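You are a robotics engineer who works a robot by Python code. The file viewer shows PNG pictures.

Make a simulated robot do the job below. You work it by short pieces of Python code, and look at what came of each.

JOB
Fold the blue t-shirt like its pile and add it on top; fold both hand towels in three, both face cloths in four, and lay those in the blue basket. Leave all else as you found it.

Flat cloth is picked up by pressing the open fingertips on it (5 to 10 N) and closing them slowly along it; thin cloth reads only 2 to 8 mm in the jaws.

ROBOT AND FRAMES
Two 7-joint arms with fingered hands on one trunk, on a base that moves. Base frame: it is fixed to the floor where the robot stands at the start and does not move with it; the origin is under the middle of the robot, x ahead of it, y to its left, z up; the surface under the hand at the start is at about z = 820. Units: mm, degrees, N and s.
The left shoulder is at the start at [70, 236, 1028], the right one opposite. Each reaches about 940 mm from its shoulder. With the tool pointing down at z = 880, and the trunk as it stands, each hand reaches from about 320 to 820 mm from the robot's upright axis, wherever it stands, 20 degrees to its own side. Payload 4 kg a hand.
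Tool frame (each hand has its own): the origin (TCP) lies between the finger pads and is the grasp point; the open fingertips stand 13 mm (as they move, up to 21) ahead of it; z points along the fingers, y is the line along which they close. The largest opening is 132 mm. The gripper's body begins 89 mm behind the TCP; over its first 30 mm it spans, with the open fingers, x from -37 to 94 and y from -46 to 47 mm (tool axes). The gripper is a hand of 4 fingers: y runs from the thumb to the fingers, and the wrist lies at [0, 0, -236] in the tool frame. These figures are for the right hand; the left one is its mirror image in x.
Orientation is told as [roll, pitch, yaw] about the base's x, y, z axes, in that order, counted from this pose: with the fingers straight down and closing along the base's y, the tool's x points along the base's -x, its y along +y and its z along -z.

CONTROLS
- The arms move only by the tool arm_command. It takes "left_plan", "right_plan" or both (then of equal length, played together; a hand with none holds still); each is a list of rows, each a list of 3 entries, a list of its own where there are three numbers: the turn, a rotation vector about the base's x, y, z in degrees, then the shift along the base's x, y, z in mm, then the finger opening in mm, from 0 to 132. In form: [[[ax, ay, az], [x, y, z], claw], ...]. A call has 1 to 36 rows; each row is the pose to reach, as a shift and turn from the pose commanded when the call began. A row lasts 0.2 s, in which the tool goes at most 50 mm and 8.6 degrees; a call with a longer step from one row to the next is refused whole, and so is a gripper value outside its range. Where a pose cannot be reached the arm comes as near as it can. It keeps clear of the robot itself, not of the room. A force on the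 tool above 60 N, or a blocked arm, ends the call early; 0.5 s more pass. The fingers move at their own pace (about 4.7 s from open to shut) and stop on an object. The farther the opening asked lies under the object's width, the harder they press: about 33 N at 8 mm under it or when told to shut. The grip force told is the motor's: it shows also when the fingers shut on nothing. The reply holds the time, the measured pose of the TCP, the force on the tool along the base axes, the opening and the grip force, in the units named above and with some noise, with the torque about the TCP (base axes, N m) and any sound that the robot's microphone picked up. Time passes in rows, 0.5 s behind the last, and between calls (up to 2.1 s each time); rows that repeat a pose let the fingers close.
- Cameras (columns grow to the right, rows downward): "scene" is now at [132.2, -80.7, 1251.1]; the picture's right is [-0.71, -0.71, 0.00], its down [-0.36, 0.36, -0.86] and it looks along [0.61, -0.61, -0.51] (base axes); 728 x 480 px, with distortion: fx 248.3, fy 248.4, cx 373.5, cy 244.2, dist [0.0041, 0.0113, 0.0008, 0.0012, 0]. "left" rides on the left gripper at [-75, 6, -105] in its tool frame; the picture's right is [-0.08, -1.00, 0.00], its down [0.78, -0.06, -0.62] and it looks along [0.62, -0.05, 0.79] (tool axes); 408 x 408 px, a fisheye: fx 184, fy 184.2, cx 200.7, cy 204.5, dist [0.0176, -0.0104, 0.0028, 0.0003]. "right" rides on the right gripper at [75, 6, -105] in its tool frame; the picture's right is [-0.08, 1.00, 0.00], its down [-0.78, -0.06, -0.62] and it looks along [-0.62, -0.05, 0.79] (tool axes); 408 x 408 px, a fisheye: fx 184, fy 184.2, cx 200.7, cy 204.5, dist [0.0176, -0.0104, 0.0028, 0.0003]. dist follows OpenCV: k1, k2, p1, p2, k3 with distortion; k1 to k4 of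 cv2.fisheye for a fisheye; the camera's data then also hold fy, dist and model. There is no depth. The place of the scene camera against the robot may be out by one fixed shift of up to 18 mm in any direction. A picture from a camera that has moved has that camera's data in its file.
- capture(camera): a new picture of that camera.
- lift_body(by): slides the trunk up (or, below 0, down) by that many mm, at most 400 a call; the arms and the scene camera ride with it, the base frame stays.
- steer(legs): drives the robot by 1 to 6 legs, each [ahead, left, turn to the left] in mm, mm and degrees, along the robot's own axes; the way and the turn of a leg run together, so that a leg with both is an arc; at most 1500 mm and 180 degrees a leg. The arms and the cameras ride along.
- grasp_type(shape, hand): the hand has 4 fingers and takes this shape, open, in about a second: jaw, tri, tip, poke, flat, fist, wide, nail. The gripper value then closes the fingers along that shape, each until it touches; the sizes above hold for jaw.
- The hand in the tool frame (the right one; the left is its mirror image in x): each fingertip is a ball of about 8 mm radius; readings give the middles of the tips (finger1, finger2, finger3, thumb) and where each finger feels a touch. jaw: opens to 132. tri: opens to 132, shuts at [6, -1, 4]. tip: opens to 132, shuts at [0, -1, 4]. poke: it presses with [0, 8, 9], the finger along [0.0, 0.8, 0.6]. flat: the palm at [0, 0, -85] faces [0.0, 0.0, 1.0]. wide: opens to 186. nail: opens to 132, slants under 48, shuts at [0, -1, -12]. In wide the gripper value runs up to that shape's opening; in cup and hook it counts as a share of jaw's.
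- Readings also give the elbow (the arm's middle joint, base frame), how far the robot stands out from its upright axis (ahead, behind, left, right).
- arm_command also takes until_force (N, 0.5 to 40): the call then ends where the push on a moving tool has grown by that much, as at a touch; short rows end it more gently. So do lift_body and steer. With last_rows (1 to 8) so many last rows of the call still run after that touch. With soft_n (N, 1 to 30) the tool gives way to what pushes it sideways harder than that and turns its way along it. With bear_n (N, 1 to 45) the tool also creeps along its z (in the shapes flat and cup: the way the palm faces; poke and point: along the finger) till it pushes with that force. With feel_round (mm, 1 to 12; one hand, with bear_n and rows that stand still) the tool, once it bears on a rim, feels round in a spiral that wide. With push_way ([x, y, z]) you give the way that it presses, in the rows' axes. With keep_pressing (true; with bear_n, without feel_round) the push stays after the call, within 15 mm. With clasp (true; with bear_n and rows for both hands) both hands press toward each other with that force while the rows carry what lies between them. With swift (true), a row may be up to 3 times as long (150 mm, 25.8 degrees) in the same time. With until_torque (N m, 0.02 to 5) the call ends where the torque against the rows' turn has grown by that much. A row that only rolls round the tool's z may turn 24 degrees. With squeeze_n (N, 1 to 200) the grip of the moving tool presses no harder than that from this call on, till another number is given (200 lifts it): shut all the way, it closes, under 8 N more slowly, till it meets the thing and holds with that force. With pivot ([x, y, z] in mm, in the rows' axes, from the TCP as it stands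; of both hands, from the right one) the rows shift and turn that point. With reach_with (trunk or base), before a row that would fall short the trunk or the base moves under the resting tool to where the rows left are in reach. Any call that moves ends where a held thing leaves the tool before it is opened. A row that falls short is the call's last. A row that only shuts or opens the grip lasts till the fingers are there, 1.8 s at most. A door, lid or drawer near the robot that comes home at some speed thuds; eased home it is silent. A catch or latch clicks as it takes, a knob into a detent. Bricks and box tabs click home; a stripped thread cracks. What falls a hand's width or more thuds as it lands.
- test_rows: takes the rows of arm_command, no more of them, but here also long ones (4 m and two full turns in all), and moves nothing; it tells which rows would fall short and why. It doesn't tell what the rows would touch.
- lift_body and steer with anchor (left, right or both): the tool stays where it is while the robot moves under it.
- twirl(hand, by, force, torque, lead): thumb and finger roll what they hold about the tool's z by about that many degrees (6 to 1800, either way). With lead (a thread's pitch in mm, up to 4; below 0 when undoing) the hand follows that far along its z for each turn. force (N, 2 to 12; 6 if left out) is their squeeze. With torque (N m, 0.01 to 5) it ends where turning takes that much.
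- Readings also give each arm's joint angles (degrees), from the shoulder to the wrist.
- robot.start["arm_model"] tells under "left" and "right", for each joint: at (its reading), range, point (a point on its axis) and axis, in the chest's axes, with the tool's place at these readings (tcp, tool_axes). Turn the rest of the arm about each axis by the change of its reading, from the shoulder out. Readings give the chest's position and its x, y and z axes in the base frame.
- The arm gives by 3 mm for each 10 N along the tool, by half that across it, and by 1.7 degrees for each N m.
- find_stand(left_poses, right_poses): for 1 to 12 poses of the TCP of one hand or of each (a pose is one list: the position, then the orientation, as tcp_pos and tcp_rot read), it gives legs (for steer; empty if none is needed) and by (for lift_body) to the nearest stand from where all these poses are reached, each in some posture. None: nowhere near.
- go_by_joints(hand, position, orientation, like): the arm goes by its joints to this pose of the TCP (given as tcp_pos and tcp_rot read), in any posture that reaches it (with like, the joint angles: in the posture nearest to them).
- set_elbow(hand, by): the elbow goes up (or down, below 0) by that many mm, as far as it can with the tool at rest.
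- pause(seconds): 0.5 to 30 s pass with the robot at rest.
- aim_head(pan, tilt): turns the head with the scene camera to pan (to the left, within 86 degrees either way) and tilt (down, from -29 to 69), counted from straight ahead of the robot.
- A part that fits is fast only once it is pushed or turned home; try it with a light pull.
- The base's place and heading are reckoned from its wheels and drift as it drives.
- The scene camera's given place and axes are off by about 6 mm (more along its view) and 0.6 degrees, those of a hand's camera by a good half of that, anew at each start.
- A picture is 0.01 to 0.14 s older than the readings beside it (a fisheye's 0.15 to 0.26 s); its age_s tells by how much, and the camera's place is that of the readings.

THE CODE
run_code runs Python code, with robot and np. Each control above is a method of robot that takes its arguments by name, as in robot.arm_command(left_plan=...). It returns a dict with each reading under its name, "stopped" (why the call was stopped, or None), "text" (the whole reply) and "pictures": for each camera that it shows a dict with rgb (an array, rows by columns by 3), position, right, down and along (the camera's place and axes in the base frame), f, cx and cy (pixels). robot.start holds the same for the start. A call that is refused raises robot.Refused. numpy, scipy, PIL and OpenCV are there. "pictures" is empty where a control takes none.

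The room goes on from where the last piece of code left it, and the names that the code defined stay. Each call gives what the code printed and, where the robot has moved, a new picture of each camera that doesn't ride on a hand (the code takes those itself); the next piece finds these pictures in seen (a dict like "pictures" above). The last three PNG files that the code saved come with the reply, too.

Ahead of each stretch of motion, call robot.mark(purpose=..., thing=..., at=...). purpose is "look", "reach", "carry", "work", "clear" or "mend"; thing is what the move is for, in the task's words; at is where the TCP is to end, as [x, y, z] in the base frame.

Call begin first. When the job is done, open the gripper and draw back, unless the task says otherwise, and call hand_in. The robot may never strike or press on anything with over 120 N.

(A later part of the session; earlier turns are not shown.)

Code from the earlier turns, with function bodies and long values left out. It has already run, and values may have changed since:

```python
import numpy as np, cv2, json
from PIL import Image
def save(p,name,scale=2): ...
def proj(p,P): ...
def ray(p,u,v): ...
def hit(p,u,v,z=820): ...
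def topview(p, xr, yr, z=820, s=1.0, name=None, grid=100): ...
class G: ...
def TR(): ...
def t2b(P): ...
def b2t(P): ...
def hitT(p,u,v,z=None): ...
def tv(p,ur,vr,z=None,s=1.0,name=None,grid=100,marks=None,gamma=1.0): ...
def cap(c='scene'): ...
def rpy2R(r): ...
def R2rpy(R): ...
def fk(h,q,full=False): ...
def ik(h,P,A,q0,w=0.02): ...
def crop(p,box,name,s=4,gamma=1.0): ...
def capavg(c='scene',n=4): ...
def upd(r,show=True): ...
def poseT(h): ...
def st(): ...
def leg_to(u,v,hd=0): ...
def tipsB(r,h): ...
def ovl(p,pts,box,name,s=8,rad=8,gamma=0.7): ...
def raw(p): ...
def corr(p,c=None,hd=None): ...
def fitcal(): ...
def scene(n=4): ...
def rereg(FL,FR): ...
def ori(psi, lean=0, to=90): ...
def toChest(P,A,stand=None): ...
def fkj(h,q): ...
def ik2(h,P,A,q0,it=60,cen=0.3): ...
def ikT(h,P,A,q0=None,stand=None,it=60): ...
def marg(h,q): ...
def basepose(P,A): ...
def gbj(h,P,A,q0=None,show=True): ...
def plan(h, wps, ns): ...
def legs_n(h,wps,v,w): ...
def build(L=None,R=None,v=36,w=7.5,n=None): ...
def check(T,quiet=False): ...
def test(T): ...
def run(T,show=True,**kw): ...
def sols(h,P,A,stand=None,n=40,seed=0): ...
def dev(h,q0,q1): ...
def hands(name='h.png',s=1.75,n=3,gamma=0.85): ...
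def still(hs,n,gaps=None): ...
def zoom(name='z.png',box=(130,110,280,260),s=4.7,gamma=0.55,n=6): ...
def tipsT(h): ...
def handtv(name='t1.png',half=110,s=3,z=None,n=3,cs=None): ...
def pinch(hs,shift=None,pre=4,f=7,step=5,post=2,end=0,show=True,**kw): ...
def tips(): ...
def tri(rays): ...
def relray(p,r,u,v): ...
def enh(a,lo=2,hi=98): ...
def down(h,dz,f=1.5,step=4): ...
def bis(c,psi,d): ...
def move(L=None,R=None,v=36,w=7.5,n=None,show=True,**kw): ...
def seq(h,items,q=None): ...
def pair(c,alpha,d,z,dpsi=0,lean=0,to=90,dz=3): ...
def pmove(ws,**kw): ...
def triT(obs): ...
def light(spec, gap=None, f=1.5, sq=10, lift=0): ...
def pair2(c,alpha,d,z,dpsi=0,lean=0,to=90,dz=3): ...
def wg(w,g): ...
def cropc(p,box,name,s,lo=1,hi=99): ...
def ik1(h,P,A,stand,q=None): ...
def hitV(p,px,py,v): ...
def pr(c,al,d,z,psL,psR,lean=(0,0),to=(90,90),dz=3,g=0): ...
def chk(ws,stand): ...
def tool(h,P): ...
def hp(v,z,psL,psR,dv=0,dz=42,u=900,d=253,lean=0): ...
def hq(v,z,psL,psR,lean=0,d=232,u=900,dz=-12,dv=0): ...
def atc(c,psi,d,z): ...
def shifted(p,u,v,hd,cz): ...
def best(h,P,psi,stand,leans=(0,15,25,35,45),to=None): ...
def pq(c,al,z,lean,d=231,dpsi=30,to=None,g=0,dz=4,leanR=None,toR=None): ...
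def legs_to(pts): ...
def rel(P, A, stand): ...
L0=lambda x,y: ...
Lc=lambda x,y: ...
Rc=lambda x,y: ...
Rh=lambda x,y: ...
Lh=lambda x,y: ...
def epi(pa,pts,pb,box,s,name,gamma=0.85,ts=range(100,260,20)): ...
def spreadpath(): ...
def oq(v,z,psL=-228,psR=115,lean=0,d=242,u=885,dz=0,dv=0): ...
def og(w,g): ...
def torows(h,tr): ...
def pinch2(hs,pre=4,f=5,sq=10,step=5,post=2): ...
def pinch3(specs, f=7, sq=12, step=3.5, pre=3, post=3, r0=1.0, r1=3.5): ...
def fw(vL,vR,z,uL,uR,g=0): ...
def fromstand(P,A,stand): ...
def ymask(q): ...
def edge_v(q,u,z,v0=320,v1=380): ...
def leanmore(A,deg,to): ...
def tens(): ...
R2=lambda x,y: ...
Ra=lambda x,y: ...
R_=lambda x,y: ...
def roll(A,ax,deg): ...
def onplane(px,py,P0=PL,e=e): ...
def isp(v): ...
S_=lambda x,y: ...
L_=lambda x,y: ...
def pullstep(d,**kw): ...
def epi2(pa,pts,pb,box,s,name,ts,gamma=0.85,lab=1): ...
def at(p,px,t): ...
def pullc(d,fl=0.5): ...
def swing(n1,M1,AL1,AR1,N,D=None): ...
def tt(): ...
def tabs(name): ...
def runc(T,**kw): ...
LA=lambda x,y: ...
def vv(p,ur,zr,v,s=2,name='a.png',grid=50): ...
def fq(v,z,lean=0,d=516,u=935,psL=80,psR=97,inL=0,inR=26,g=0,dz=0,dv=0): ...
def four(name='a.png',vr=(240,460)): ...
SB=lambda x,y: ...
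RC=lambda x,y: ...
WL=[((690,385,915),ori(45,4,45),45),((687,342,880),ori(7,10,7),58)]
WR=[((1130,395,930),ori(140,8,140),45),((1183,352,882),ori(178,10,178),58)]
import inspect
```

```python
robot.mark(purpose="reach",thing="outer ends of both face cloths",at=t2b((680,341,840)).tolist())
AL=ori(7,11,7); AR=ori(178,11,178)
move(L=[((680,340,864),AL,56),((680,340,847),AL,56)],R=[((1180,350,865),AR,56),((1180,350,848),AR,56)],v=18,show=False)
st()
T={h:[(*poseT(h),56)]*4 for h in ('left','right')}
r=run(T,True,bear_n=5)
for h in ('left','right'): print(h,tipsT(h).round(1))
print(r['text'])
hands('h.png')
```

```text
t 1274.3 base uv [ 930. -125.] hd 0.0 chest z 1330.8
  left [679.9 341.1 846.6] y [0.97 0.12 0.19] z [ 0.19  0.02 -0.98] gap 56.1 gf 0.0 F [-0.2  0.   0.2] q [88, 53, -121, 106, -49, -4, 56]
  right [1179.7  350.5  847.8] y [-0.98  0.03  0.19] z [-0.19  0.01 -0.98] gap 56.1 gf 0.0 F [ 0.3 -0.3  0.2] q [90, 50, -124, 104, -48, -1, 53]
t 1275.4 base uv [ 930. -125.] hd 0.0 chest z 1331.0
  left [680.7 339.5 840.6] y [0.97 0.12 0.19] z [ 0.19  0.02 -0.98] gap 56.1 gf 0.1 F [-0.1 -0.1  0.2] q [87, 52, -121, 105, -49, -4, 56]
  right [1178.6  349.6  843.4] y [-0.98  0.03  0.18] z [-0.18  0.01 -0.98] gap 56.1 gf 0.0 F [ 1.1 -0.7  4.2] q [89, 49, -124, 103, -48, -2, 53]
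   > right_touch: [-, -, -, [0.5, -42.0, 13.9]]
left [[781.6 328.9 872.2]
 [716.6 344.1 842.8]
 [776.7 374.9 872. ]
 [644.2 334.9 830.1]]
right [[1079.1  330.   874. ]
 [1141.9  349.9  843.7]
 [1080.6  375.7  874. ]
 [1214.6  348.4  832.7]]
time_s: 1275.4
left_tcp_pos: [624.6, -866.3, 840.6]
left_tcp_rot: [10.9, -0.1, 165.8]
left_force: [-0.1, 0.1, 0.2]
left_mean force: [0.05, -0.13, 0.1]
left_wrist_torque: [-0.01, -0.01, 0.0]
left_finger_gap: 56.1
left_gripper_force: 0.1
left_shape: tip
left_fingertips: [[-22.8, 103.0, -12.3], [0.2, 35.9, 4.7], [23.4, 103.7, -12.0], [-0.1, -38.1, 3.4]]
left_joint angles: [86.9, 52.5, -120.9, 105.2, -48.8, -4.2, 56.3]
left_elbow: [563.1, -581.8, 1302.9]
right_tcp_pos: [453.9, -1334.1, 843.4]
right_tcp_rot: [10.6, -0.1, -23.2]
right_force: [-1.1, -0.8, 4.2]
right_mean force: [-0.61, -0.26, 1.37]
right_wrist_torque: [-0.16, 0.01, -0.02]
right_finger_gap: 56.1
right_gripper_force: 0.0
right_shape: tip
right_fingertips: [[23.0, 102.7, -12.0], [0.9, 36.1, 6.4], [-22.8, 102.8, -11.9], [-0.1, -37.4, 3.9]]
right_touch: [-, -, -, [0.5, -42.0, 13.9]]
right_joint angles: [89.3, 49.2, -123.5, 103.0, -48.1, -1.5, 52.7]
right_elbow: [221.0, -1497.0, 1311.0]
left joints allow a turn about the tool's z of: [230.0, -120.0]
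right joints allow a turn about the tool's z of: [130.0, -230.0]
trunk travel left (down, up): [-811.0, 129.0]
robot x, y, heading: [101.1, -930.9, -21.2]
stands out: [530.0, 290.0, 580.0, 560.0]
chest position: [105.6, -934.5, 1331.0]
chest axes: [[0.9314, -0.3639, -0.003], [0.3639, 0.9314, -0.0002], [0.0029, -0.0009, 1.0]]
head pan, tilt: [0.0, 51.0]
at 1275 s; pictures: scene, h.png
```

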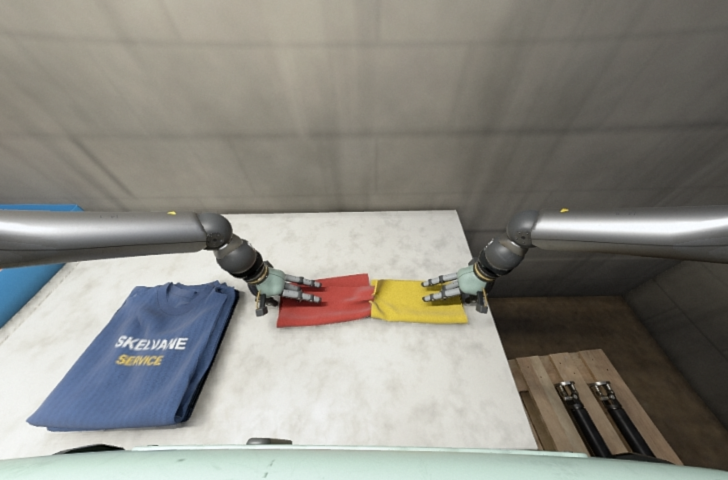

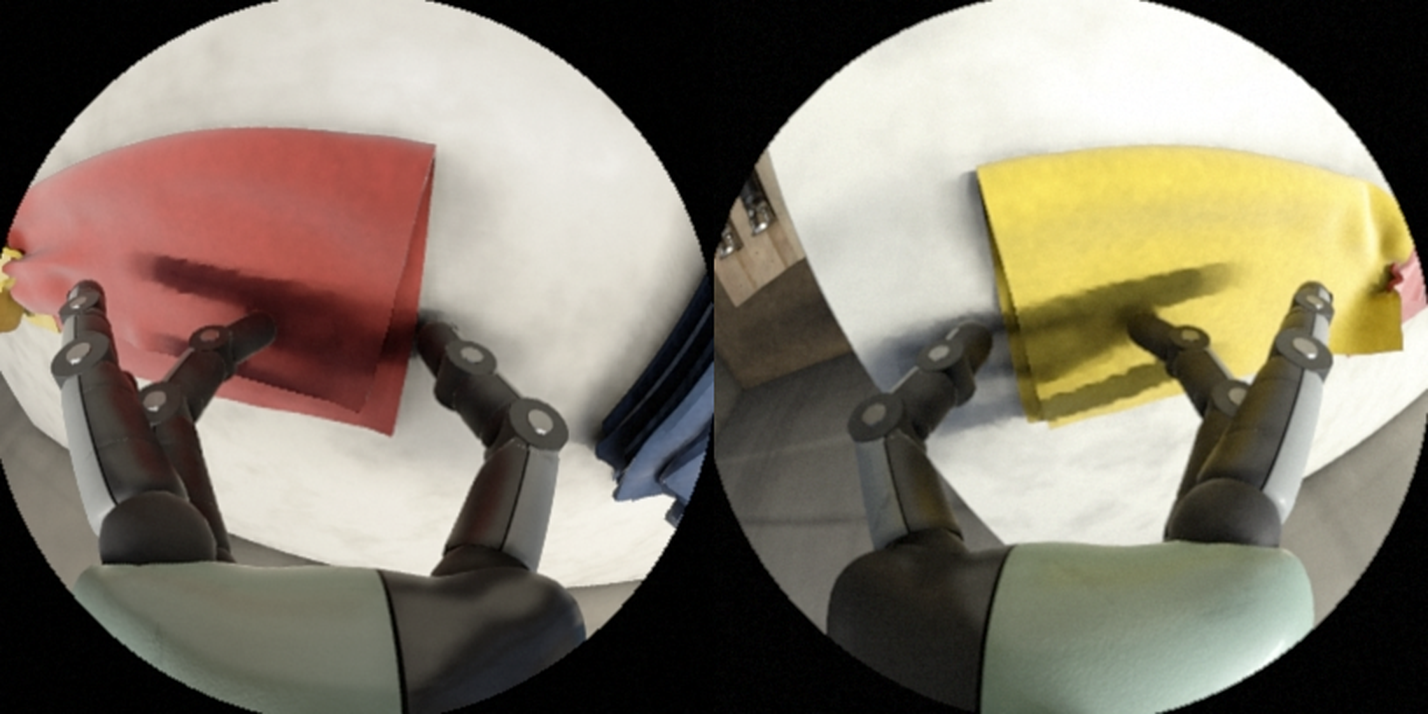

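```python
def pinch4(specs,f=5,sq=13,step=5,pre=3,post=2):
    # specs {h:(A,shift)}
    done={h:0. for h in specs}
    for k in range(4):
        g0={h:(G.gap[h] if k==0 else max(G.r[h+'_finger_gap'],5)) for h in specs}
        n=int(np.ceil(max(g0.values())/step)); T={}
        for h,(A,s) in specs.items():
            P,_=poseT(h); s=np.array(s,float)*(1 if k==0 else 0)
            T[h]=[(P,A,g0[h])]*(pre if k==0 else 0)+[(P+s*min(1,(i+1)/(0.8*n)),A,g0[h]*(1-(i+1)/n)) for i in range(n)]+[(P+s,A,0)]*post
        r=run(T,False,bear_n=f,squeeze_n=sq)
        if not r['stopped']: break
        print('stopped:',r['stopped'],[r[h+'_finger_gap'] for h in specs])
    st(); return r
e7=np.array([np.cos(np.radians(7)),np.sin(np.radians(7)),0]); e178=np.array([np.cos(np.radians(178)),np.sin(np.radians(178)),0])
r=pinch4({'left':(ori(7,8.5,7),e7*18),'right':(ori(178,8.5,178),e178*16)},pre=3)
for h in ('left','right'): print(h,tipsT(h).round(1))
hands('h.png')
```

```text
t 1279.8 base uv [ 930. -125.] hd 0.0 chest z 1331.0
  left [699.9 342.1 832.9] y [0.98 0.12 0.14] z [ 0.14  0.02 -0.99] gap 11.9 gf 12.9 F [-1.7 -0.4  5.8] q [86, 48, -120, 104, -51, -7, 60]
  right [1161.6  350.5  837.5] y [-0.99  0.03  0.15] z [-0.15  0.01 -0.99] gap 12.1 gf 13.2 F [ 1.5 -0.7  5.7] q [88, 46, -123, 102, -50, -4, 56]
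   > left_touch: [-, -, -, [-3.1, -13.9, 13.0]]
   > right_touch: [-, -, -, [3.2, -15.4, 13.6]]
left [[779.4 328.7 839.6]
 [706.1 342.6 833.3]
 [773.4 374.1 840.5]
 [686.6 340.8 829.4]]
right [[1083.   329.9  845.7]
 [1154.1  350.7  836.5]
 [1084.9  376.1  846.5]
 [1173.6  350.1  833.7]]
at 1280 s; pictures: scene, h.png
```

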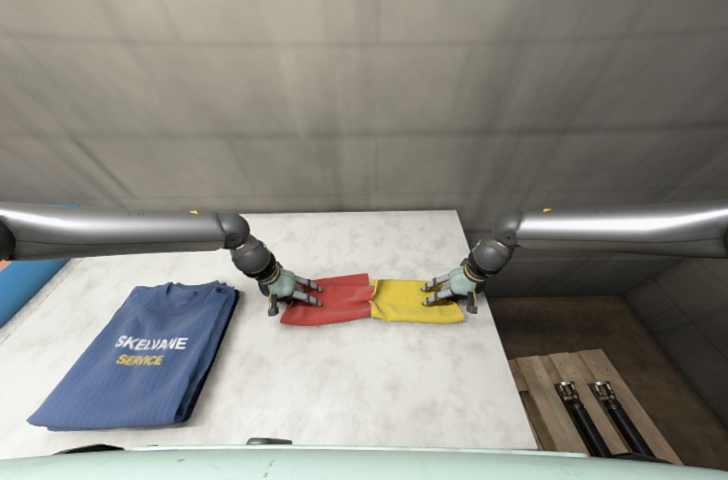

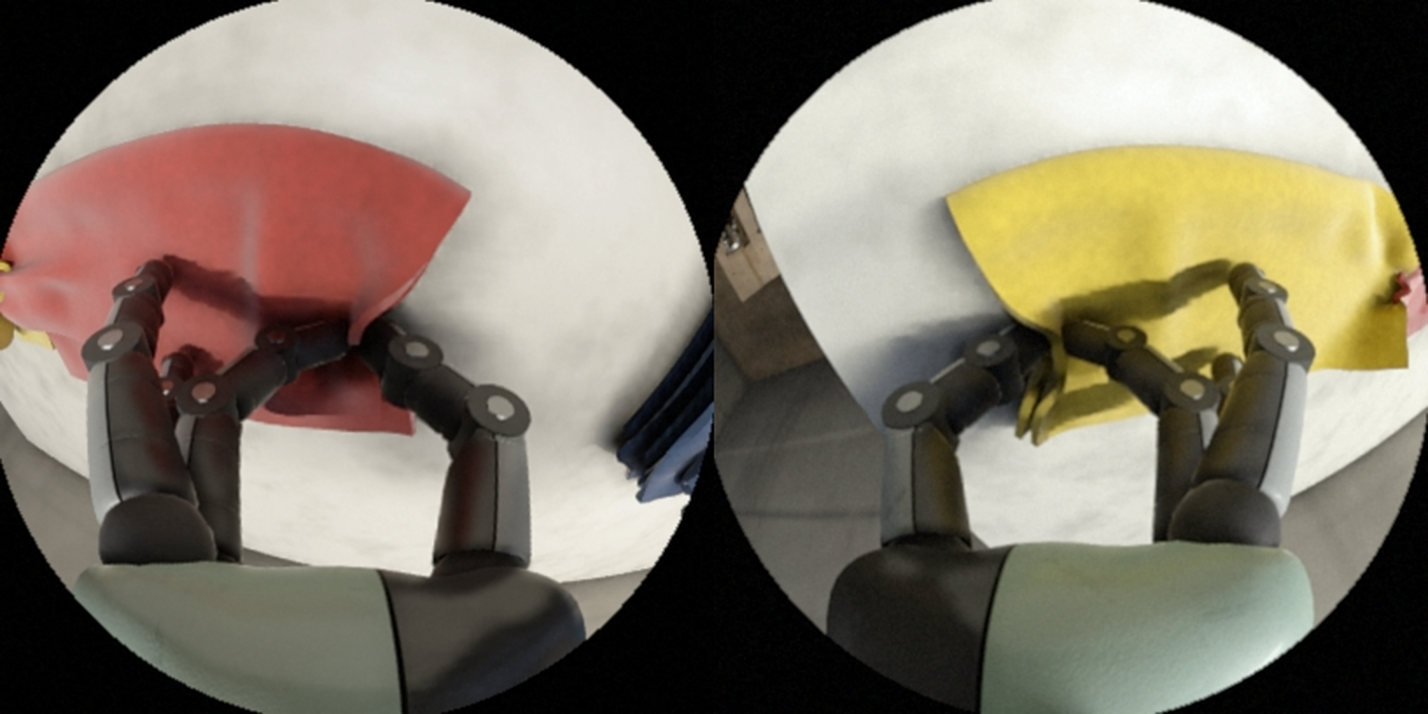

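```python
G.L=capavg('left',6); G.R=capavg('right',6)
def zoom2(box=(130,140,290,270),boxR=(110,140,270,270),s=4.5,g=0.6,name='z.png'):
    ims=[]
    for p,b in ((G.L,box),(G.R,boxR)):
        a=p['rgb'][b[1]:b[3],b[0]:b[2]].astype(float); a=(255*(a/255.)**g).astype(np.uint8)
        ims.append(np.array(Image.fromarray(a).resize((int(a.shape[1]*s),int(a.shape[0]*s)),Image.BICUBIC)))
    Image.fromarray(np.hstack(ims)).save(name)
zoom2()
```

```text
at 1280 s; pictures: z.png
```

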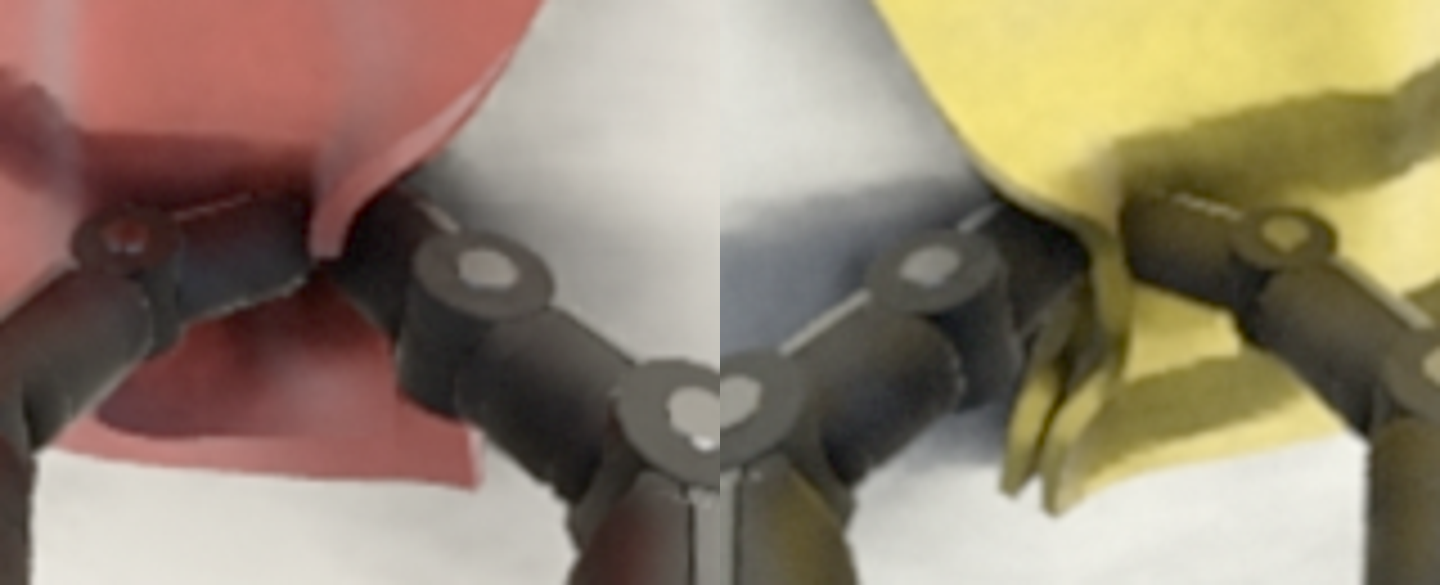

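```python
robot.mark(purpose="work",thing="second fold of both face cloths",at=t2b((715,343,885)).tolist())
PL,AL=poseT('left'); PR,AR=poseT('right')
move(L=[(PL+[1,0,18],AL,0),(PL+e7*10+[0,0,52],ori(7,6,7),0)],R=[(PR+[-1,0,18],AR,0),(PR+e178*10+[0,0,50],ori(178,6,178),0)],v=12)
G.S=scene(4); hands('h.png',gamma=0.7)
Image.fromarray(G.S['rgb'][230:350,230:520]).resize((1450,600),Image.BICUBIC).save('s.png')
```

```text
t 1281.3 base uv [ 930. -125.] hd 0.0 chest z 1331.1
  left [710.6 343.4 883.3] y [0.99 0.12 0.1 ] z [ 0.1   0.01 -0.99] gap 8.8 gf 13.4 F [ 0.  -0.1  0.2] q [91, 47, -117, 109, -59, -6, 66]
  right [1151.6  350.9  885.3] y [-0.99  0.04  0.11] z [-0.11 -0.   -0.99] gap 10.8 gf 12.8 F [ 0.4 -0.2 -0.2] q [93, 45, -120, 107, -57, -3, 62]
at 1281 s; pictures: scene, h.png, s.png
```

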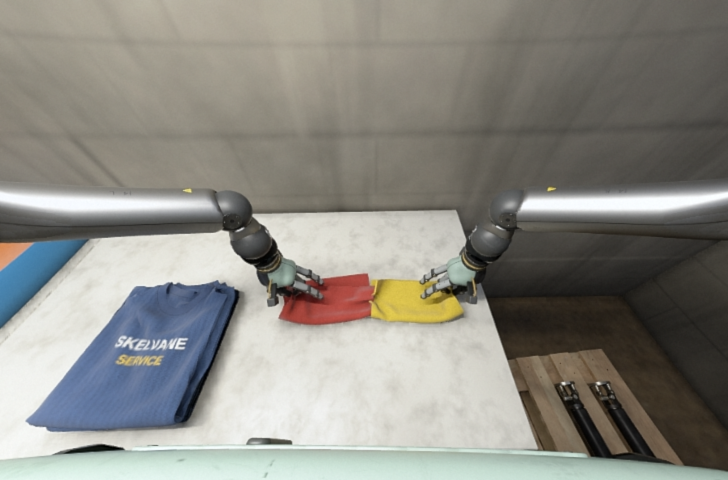

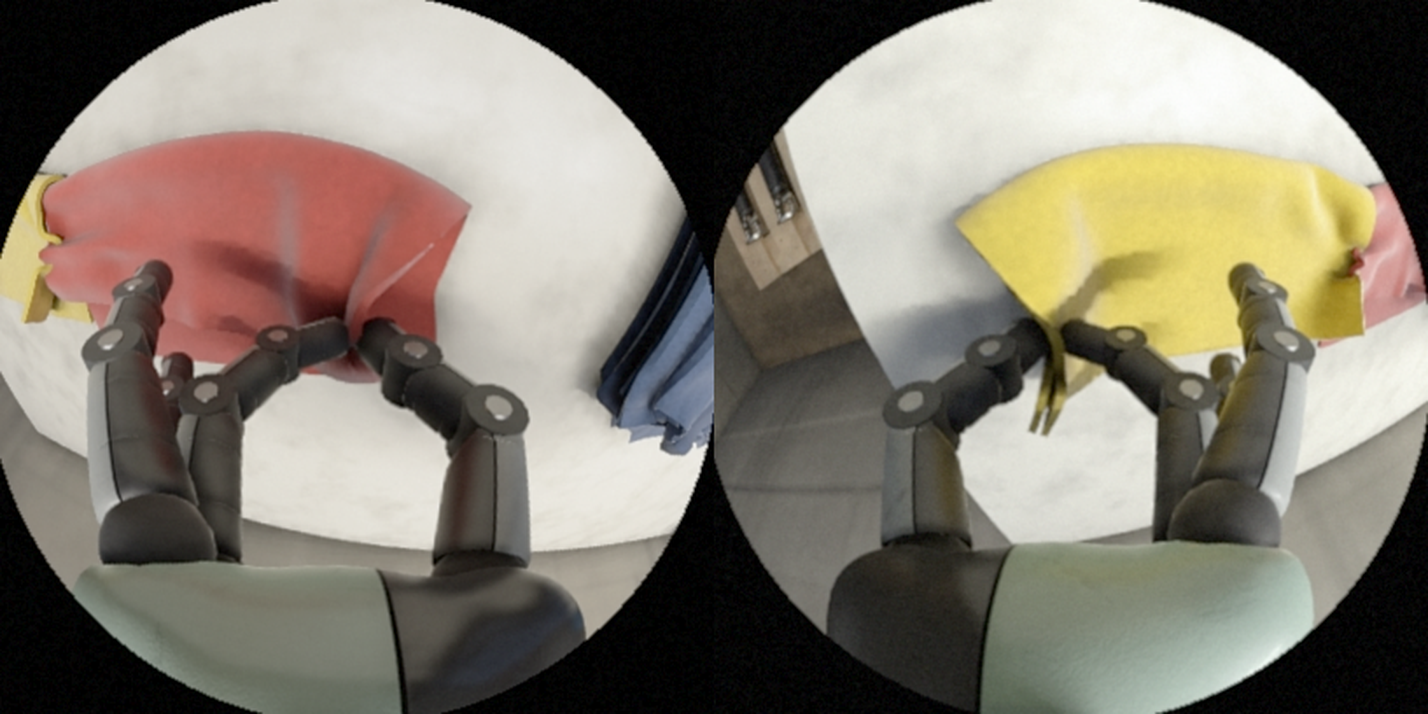

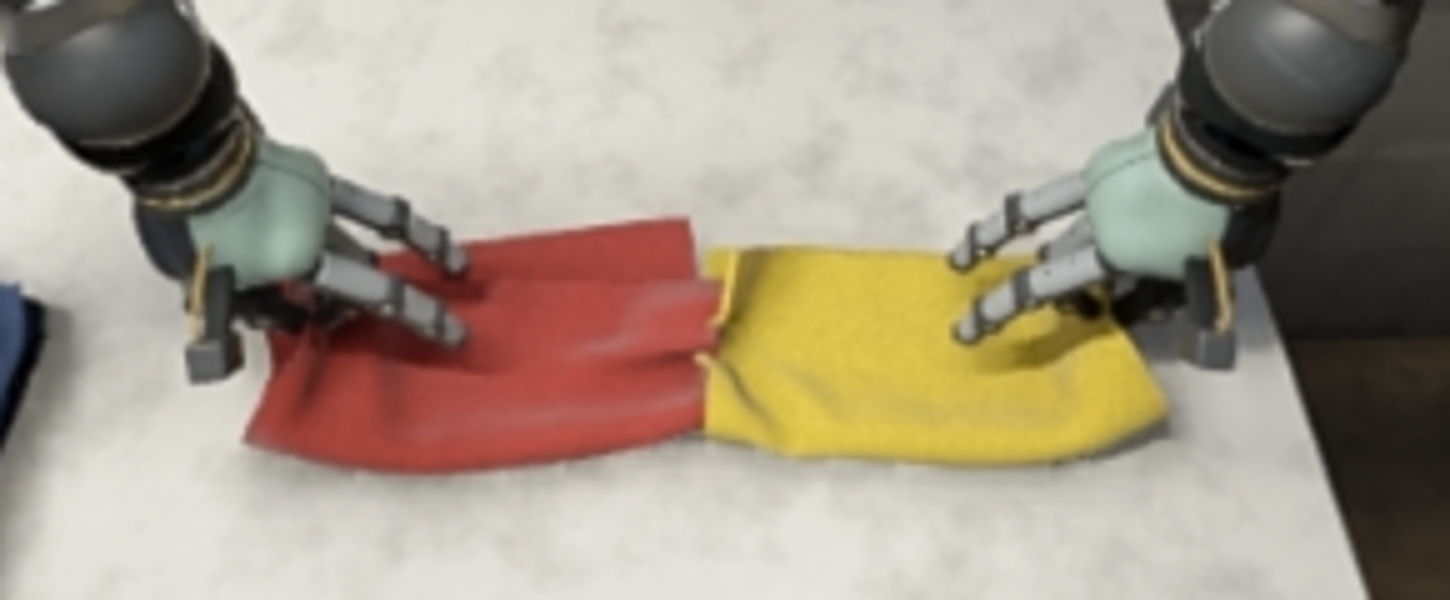

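```python
robot.mark(purpose="work",thing="second fold of the yellow face cloth",at=t2b((985,352,885)).tolist())
Rw=[((1128,351,908),ori(178,4,178),0),((1085,352,920),ori(179,2,179),0),((1035,353,913),ori(180,1,180),0),((990,354,890),ori(180,0,180),0)]
Lw=[((697,342,870),ori(7,9,7),0),((680,340,853),ori(7,12,7),0),((677,338,853),ori(7,13,7),24),((677,336,868),ori(7,13,7),50)]
move(L=Lw,R=Rw,v=16)
G.S=scene(4); hands('h.png',gamma=0.7)
Image.fromarray(G.S['rgb'][230:350,230:520]).resize((1450,600),Image.BICUBIC).save('s.png')
```

```text
t 1284.7 base uv [ 930. -125.] hd 0.0 chest z 1336.4
  left [676.4 336.1 867.9] y [0.97 0.12 0.22] z [ 0.22  0.03 -0.97] gap 48.2 gf 0.0 F [-0.   0.1 -0.1] q [89, 56, -119, 108, -50, -3, 55]
  right [989.5 354.2 889.6] y [-1. -0. -0.] z [ 0.  0. -1.] gap 10.6 gf 13.0 F [ 0.2 -0.3  0.2] q [90, 16, -115, 98, -65, -3, 80]
at 1285 s; pictures: scene, h.png, s.png
```

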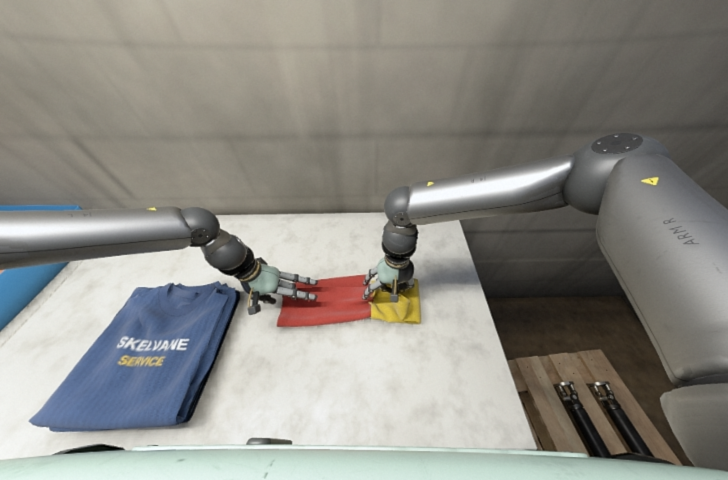

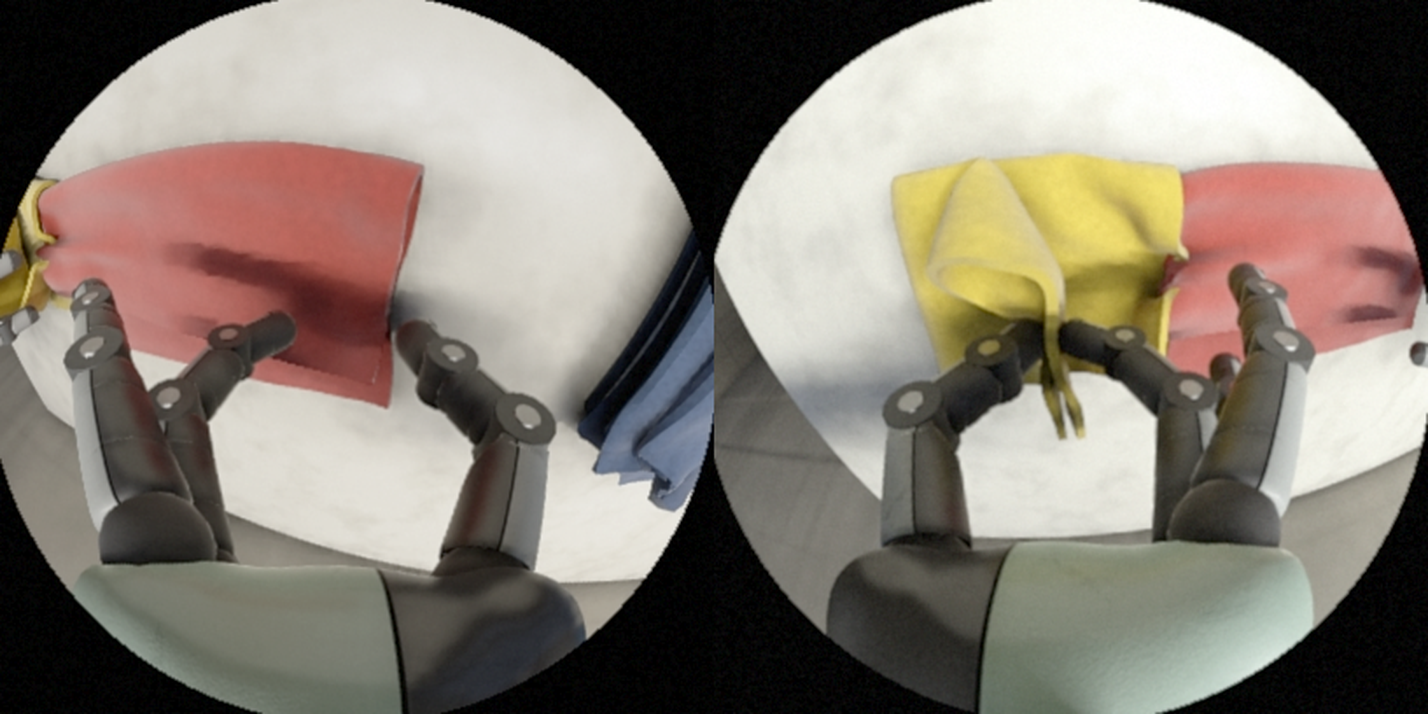

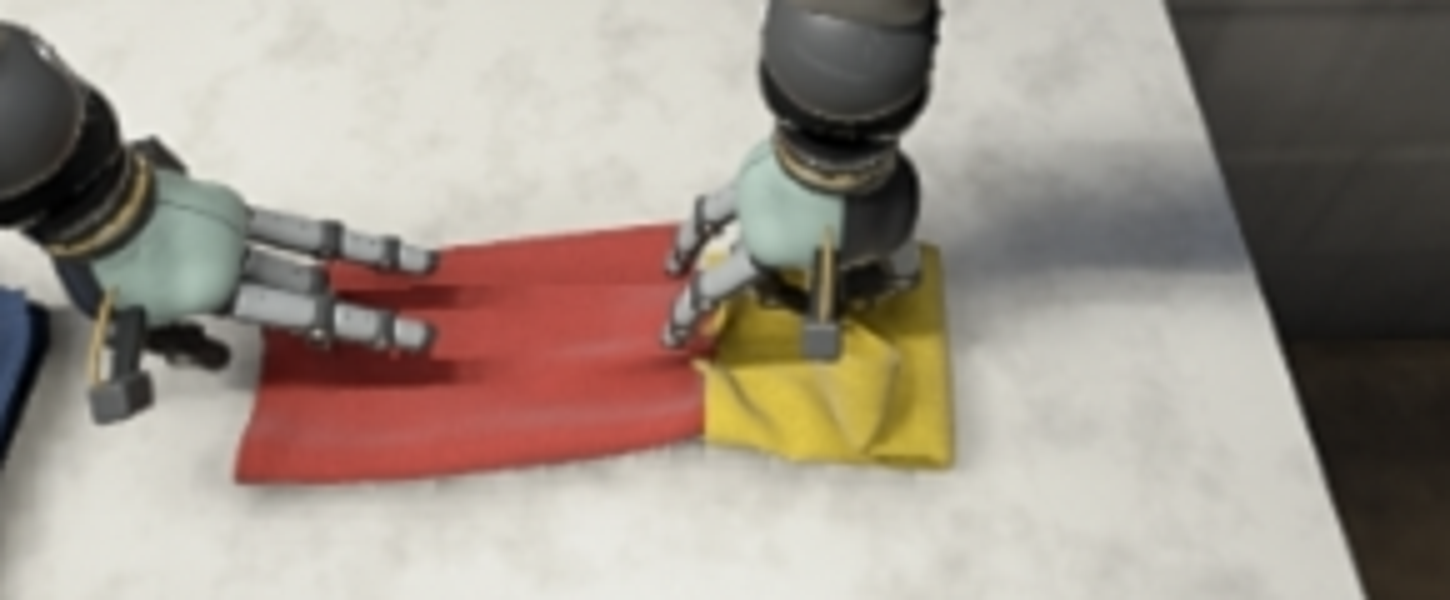

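```python
G.S=scene(6); G.L=capavg('left',4); G.R=capavg('right',6)
a=tv(G.R,(900,1120),(240,460),z=845,s=3.2,grid=20,gamma=0.8,marks=list(tipsT('right'))); b=tv(G.S,(900,1120),(240,460),z=845,s=3.2,grid=20,gamma=0.8,marks=list(tipsT('right')))
Image.fromarray(np.hstack([a,b])).save('a.png')
c=tv(G.L,(620,840),(230,450),z=828,s=3.2,grid=20,gamma=0.8,marks=list(tipsT('left'))); d=tv(G.S,(620,840),(230,450),z=828,s=3.2,grid=20,gamma=0.8,marks=list(tipsT('left')))
Image.fromarray(np.hstack([c,d])).save('b.png')
for h in ('left','right'): print(h,tipsT(h).round(1))
```

```text
left [[774.9 325.6 901.4]
 [710.  339.9 869. ]
 [769.2 370.4 900.9]
 [645.1 331.8 856.7]]
right [[ 911.4  330.7  886. ]
 [ 982.2  354.2  887.5]
 [ 911.5  377.   886.7]
 [1002.5  354.2  886.6]]
at 1285 s; pictures: a.png, b.png
```

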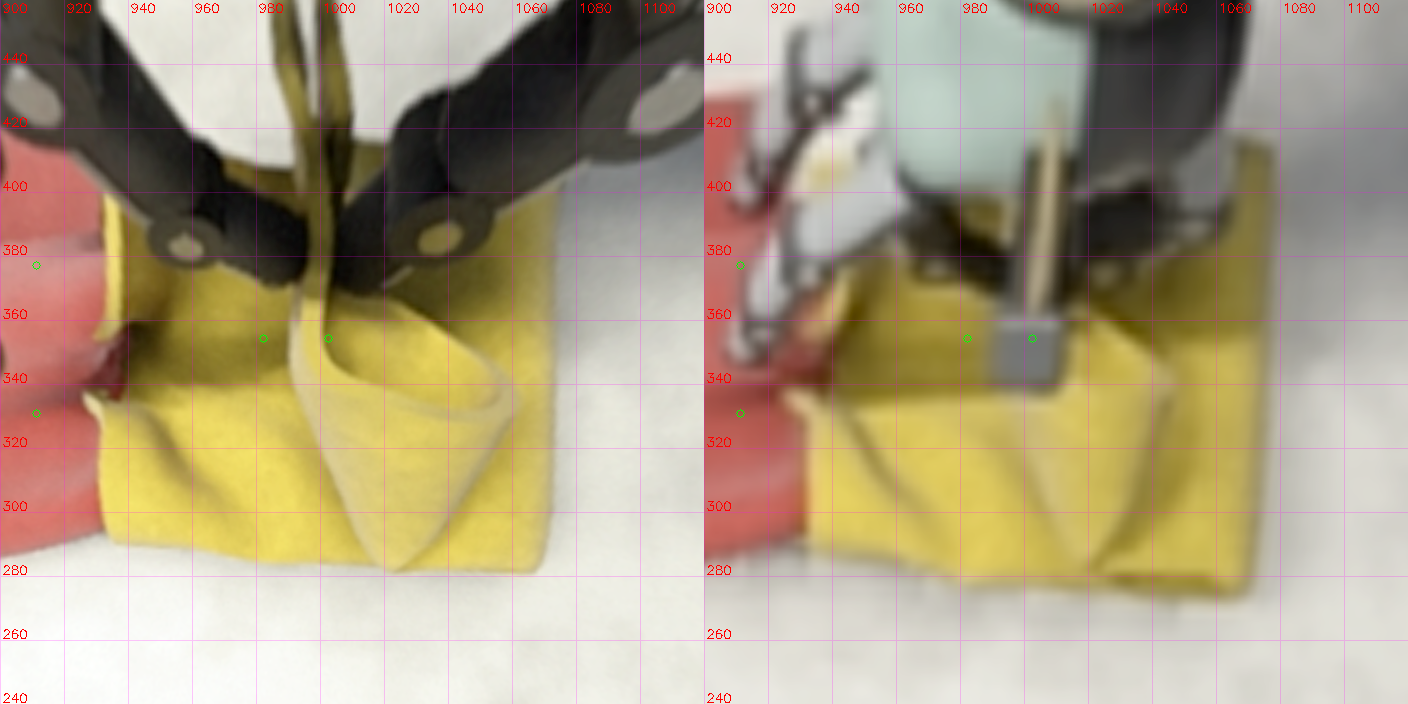

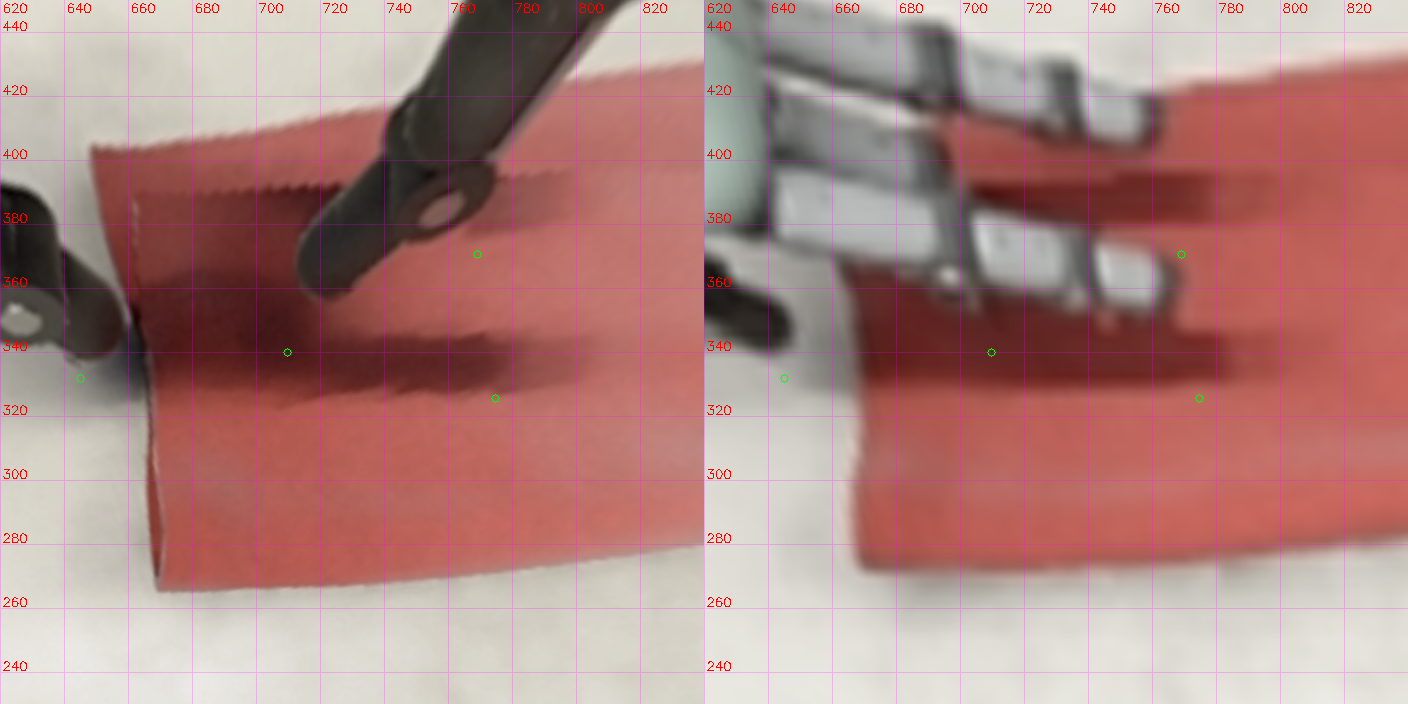

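```python
robot.mark(purpose="work",thing="second fold of the yellow face cloth",at=t2b((984,350,886)).tolist())
move(L=[((683,327,858),ori(7,12,7),48),((684,324,841),ori(7,12,7),48)],R=[((987,353,889),ori(155,0,180),0),((984,351,886),ori(130,0,180),0)],v=10,w=6)
for h in ('left','right'): print(h,tipsT(h).round(1))
G.S=scene(4); hands('h.png',gamma=0.7)
Image.fromarray(G.S['rgb'][230:350,230:520]).resize((1450,600),Image.BICUBIC).save('s.png')
```

```text
t 1287.9 base uv [ 930. -125.] hd 0.0 chest z 1336.9
  left [684.  324.2 840.9] y [0.97 0.12 0.22] z [ 0.22  0.02 -0.98] gap 48.2 gf 0.1 F [0.2 0.2 0. ] q [85, 55, -120, 108, -47, -6, 55]
  right [984.7 351.3 886.4] y [-0.64  0.77  0.  ] z [-0. -0. -1.] gap 9.5 gf 12.6 F [ 0.1 -0.3  0.1] q [84, 18, -107, 96, -72, -8, 128]
left [[782.8 313.7 873.8]
 [717.6 328.  841.7]
 [777.  358.6 873.2]
 [652.6 319.9 829.9]]
right [[916.6 396.2 882.9]
 [980.2 355.5 883.6]
 [952.2 425.8 883.6]
 [992.8 342.2 884.3]]
at 1288 s; pictures: scene, h.png, s.png
```

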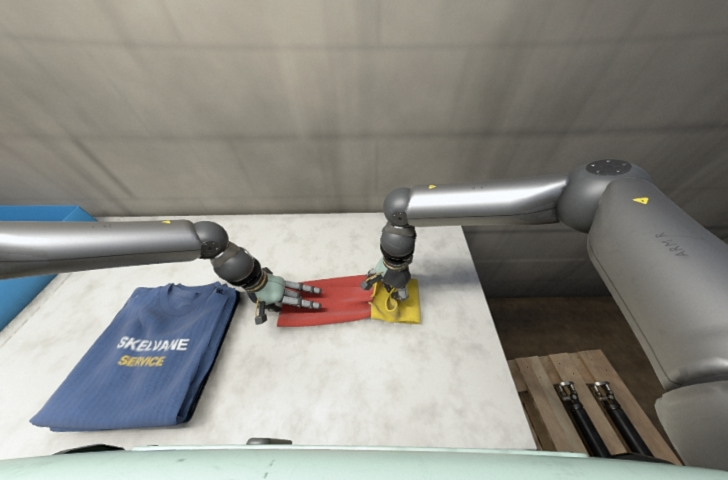

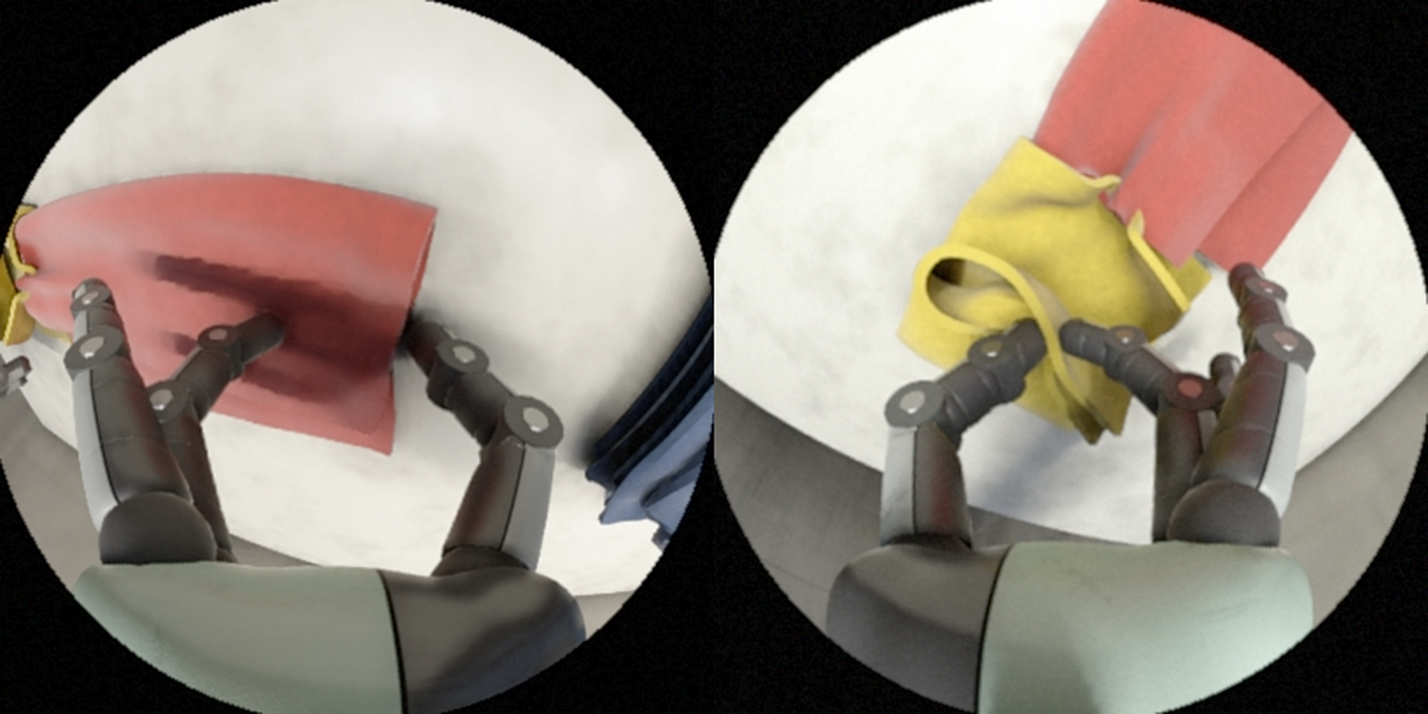

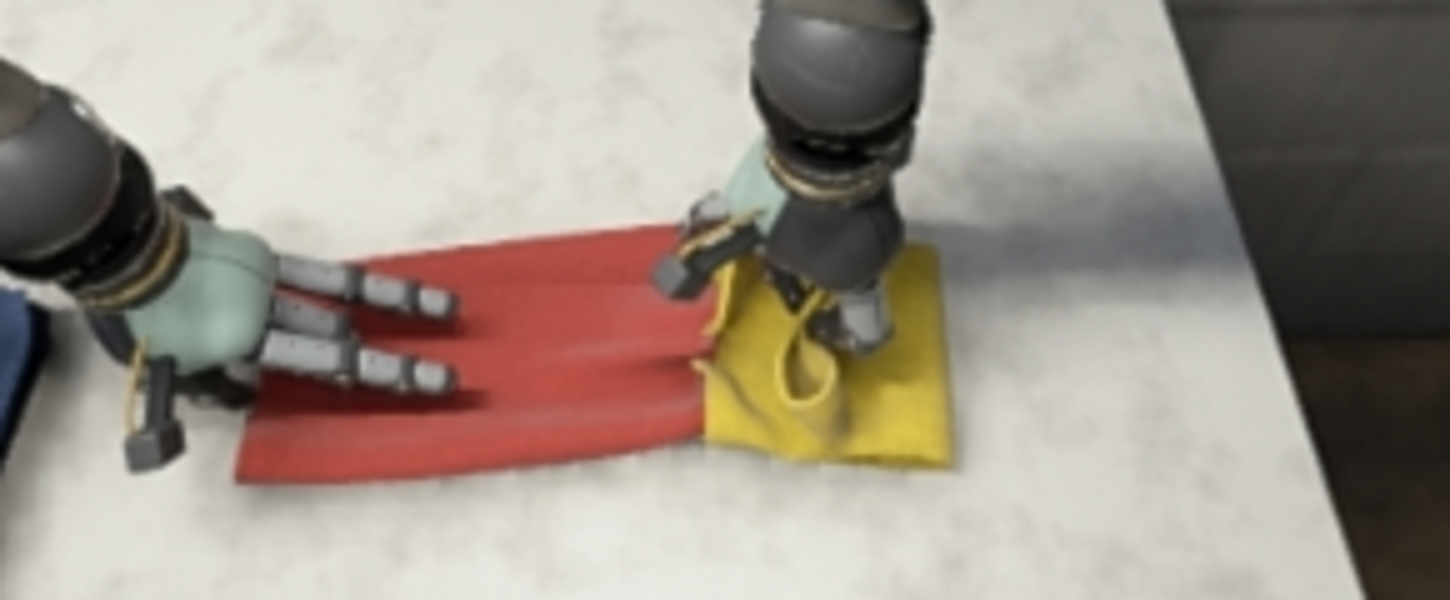

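```python
robot.mark(purpose="work",thing="second fold of the yellow face cloth",at=t2b((966,350,872)).tolist())
move(R=[((974,350,881),ori(128,0,180),0),((966,350,872),ori(140,0,180),0)],v=8,w=6)
G.S=scene(4); hands('h.png',gamma=0.7)
Image.fromarray(G.S['rgb'][230:350,230:520]).resize((1450,600),Image.BICUBIC).save('s.png')
a=tv(G.R,(900,1120),(240,460),z=845,s=3.2,grid=20,gamma=0.8,marks=list(tipsT('right'))); b=tv(G.S,(900,1120),(240,460),z=845,s=3.2,grid=20,gamma=0.8,marks=list(tipsT('right')))
Image.fromarray(np.hstack([a,b])).save('a.png')
```

```text
t 1289.1 base uv [ 930. -125.] hd 0.0 chest z 1336.0
  left [684.  324.2 840.8] y [0.97 0.12 0.22] z [ 0.22  0.02 -0.98] gap 48.2 gf 0.0 F [ 0.2  0.1 -0.1] q [85, 55, -120, 108, -48, -6, 55]
  right [965.2 349.7 872. ] y [-0.77  0.64 -0.01] z [ 0.01 -0.   -1.  ] gap 9.5 gf 13.6 F [ 0.2 -0.2  0.1] q [84, 13, -110, 93, -69, -7, 119]
at 1289 s; pictures: scene, h.png, s.png, a.png
```

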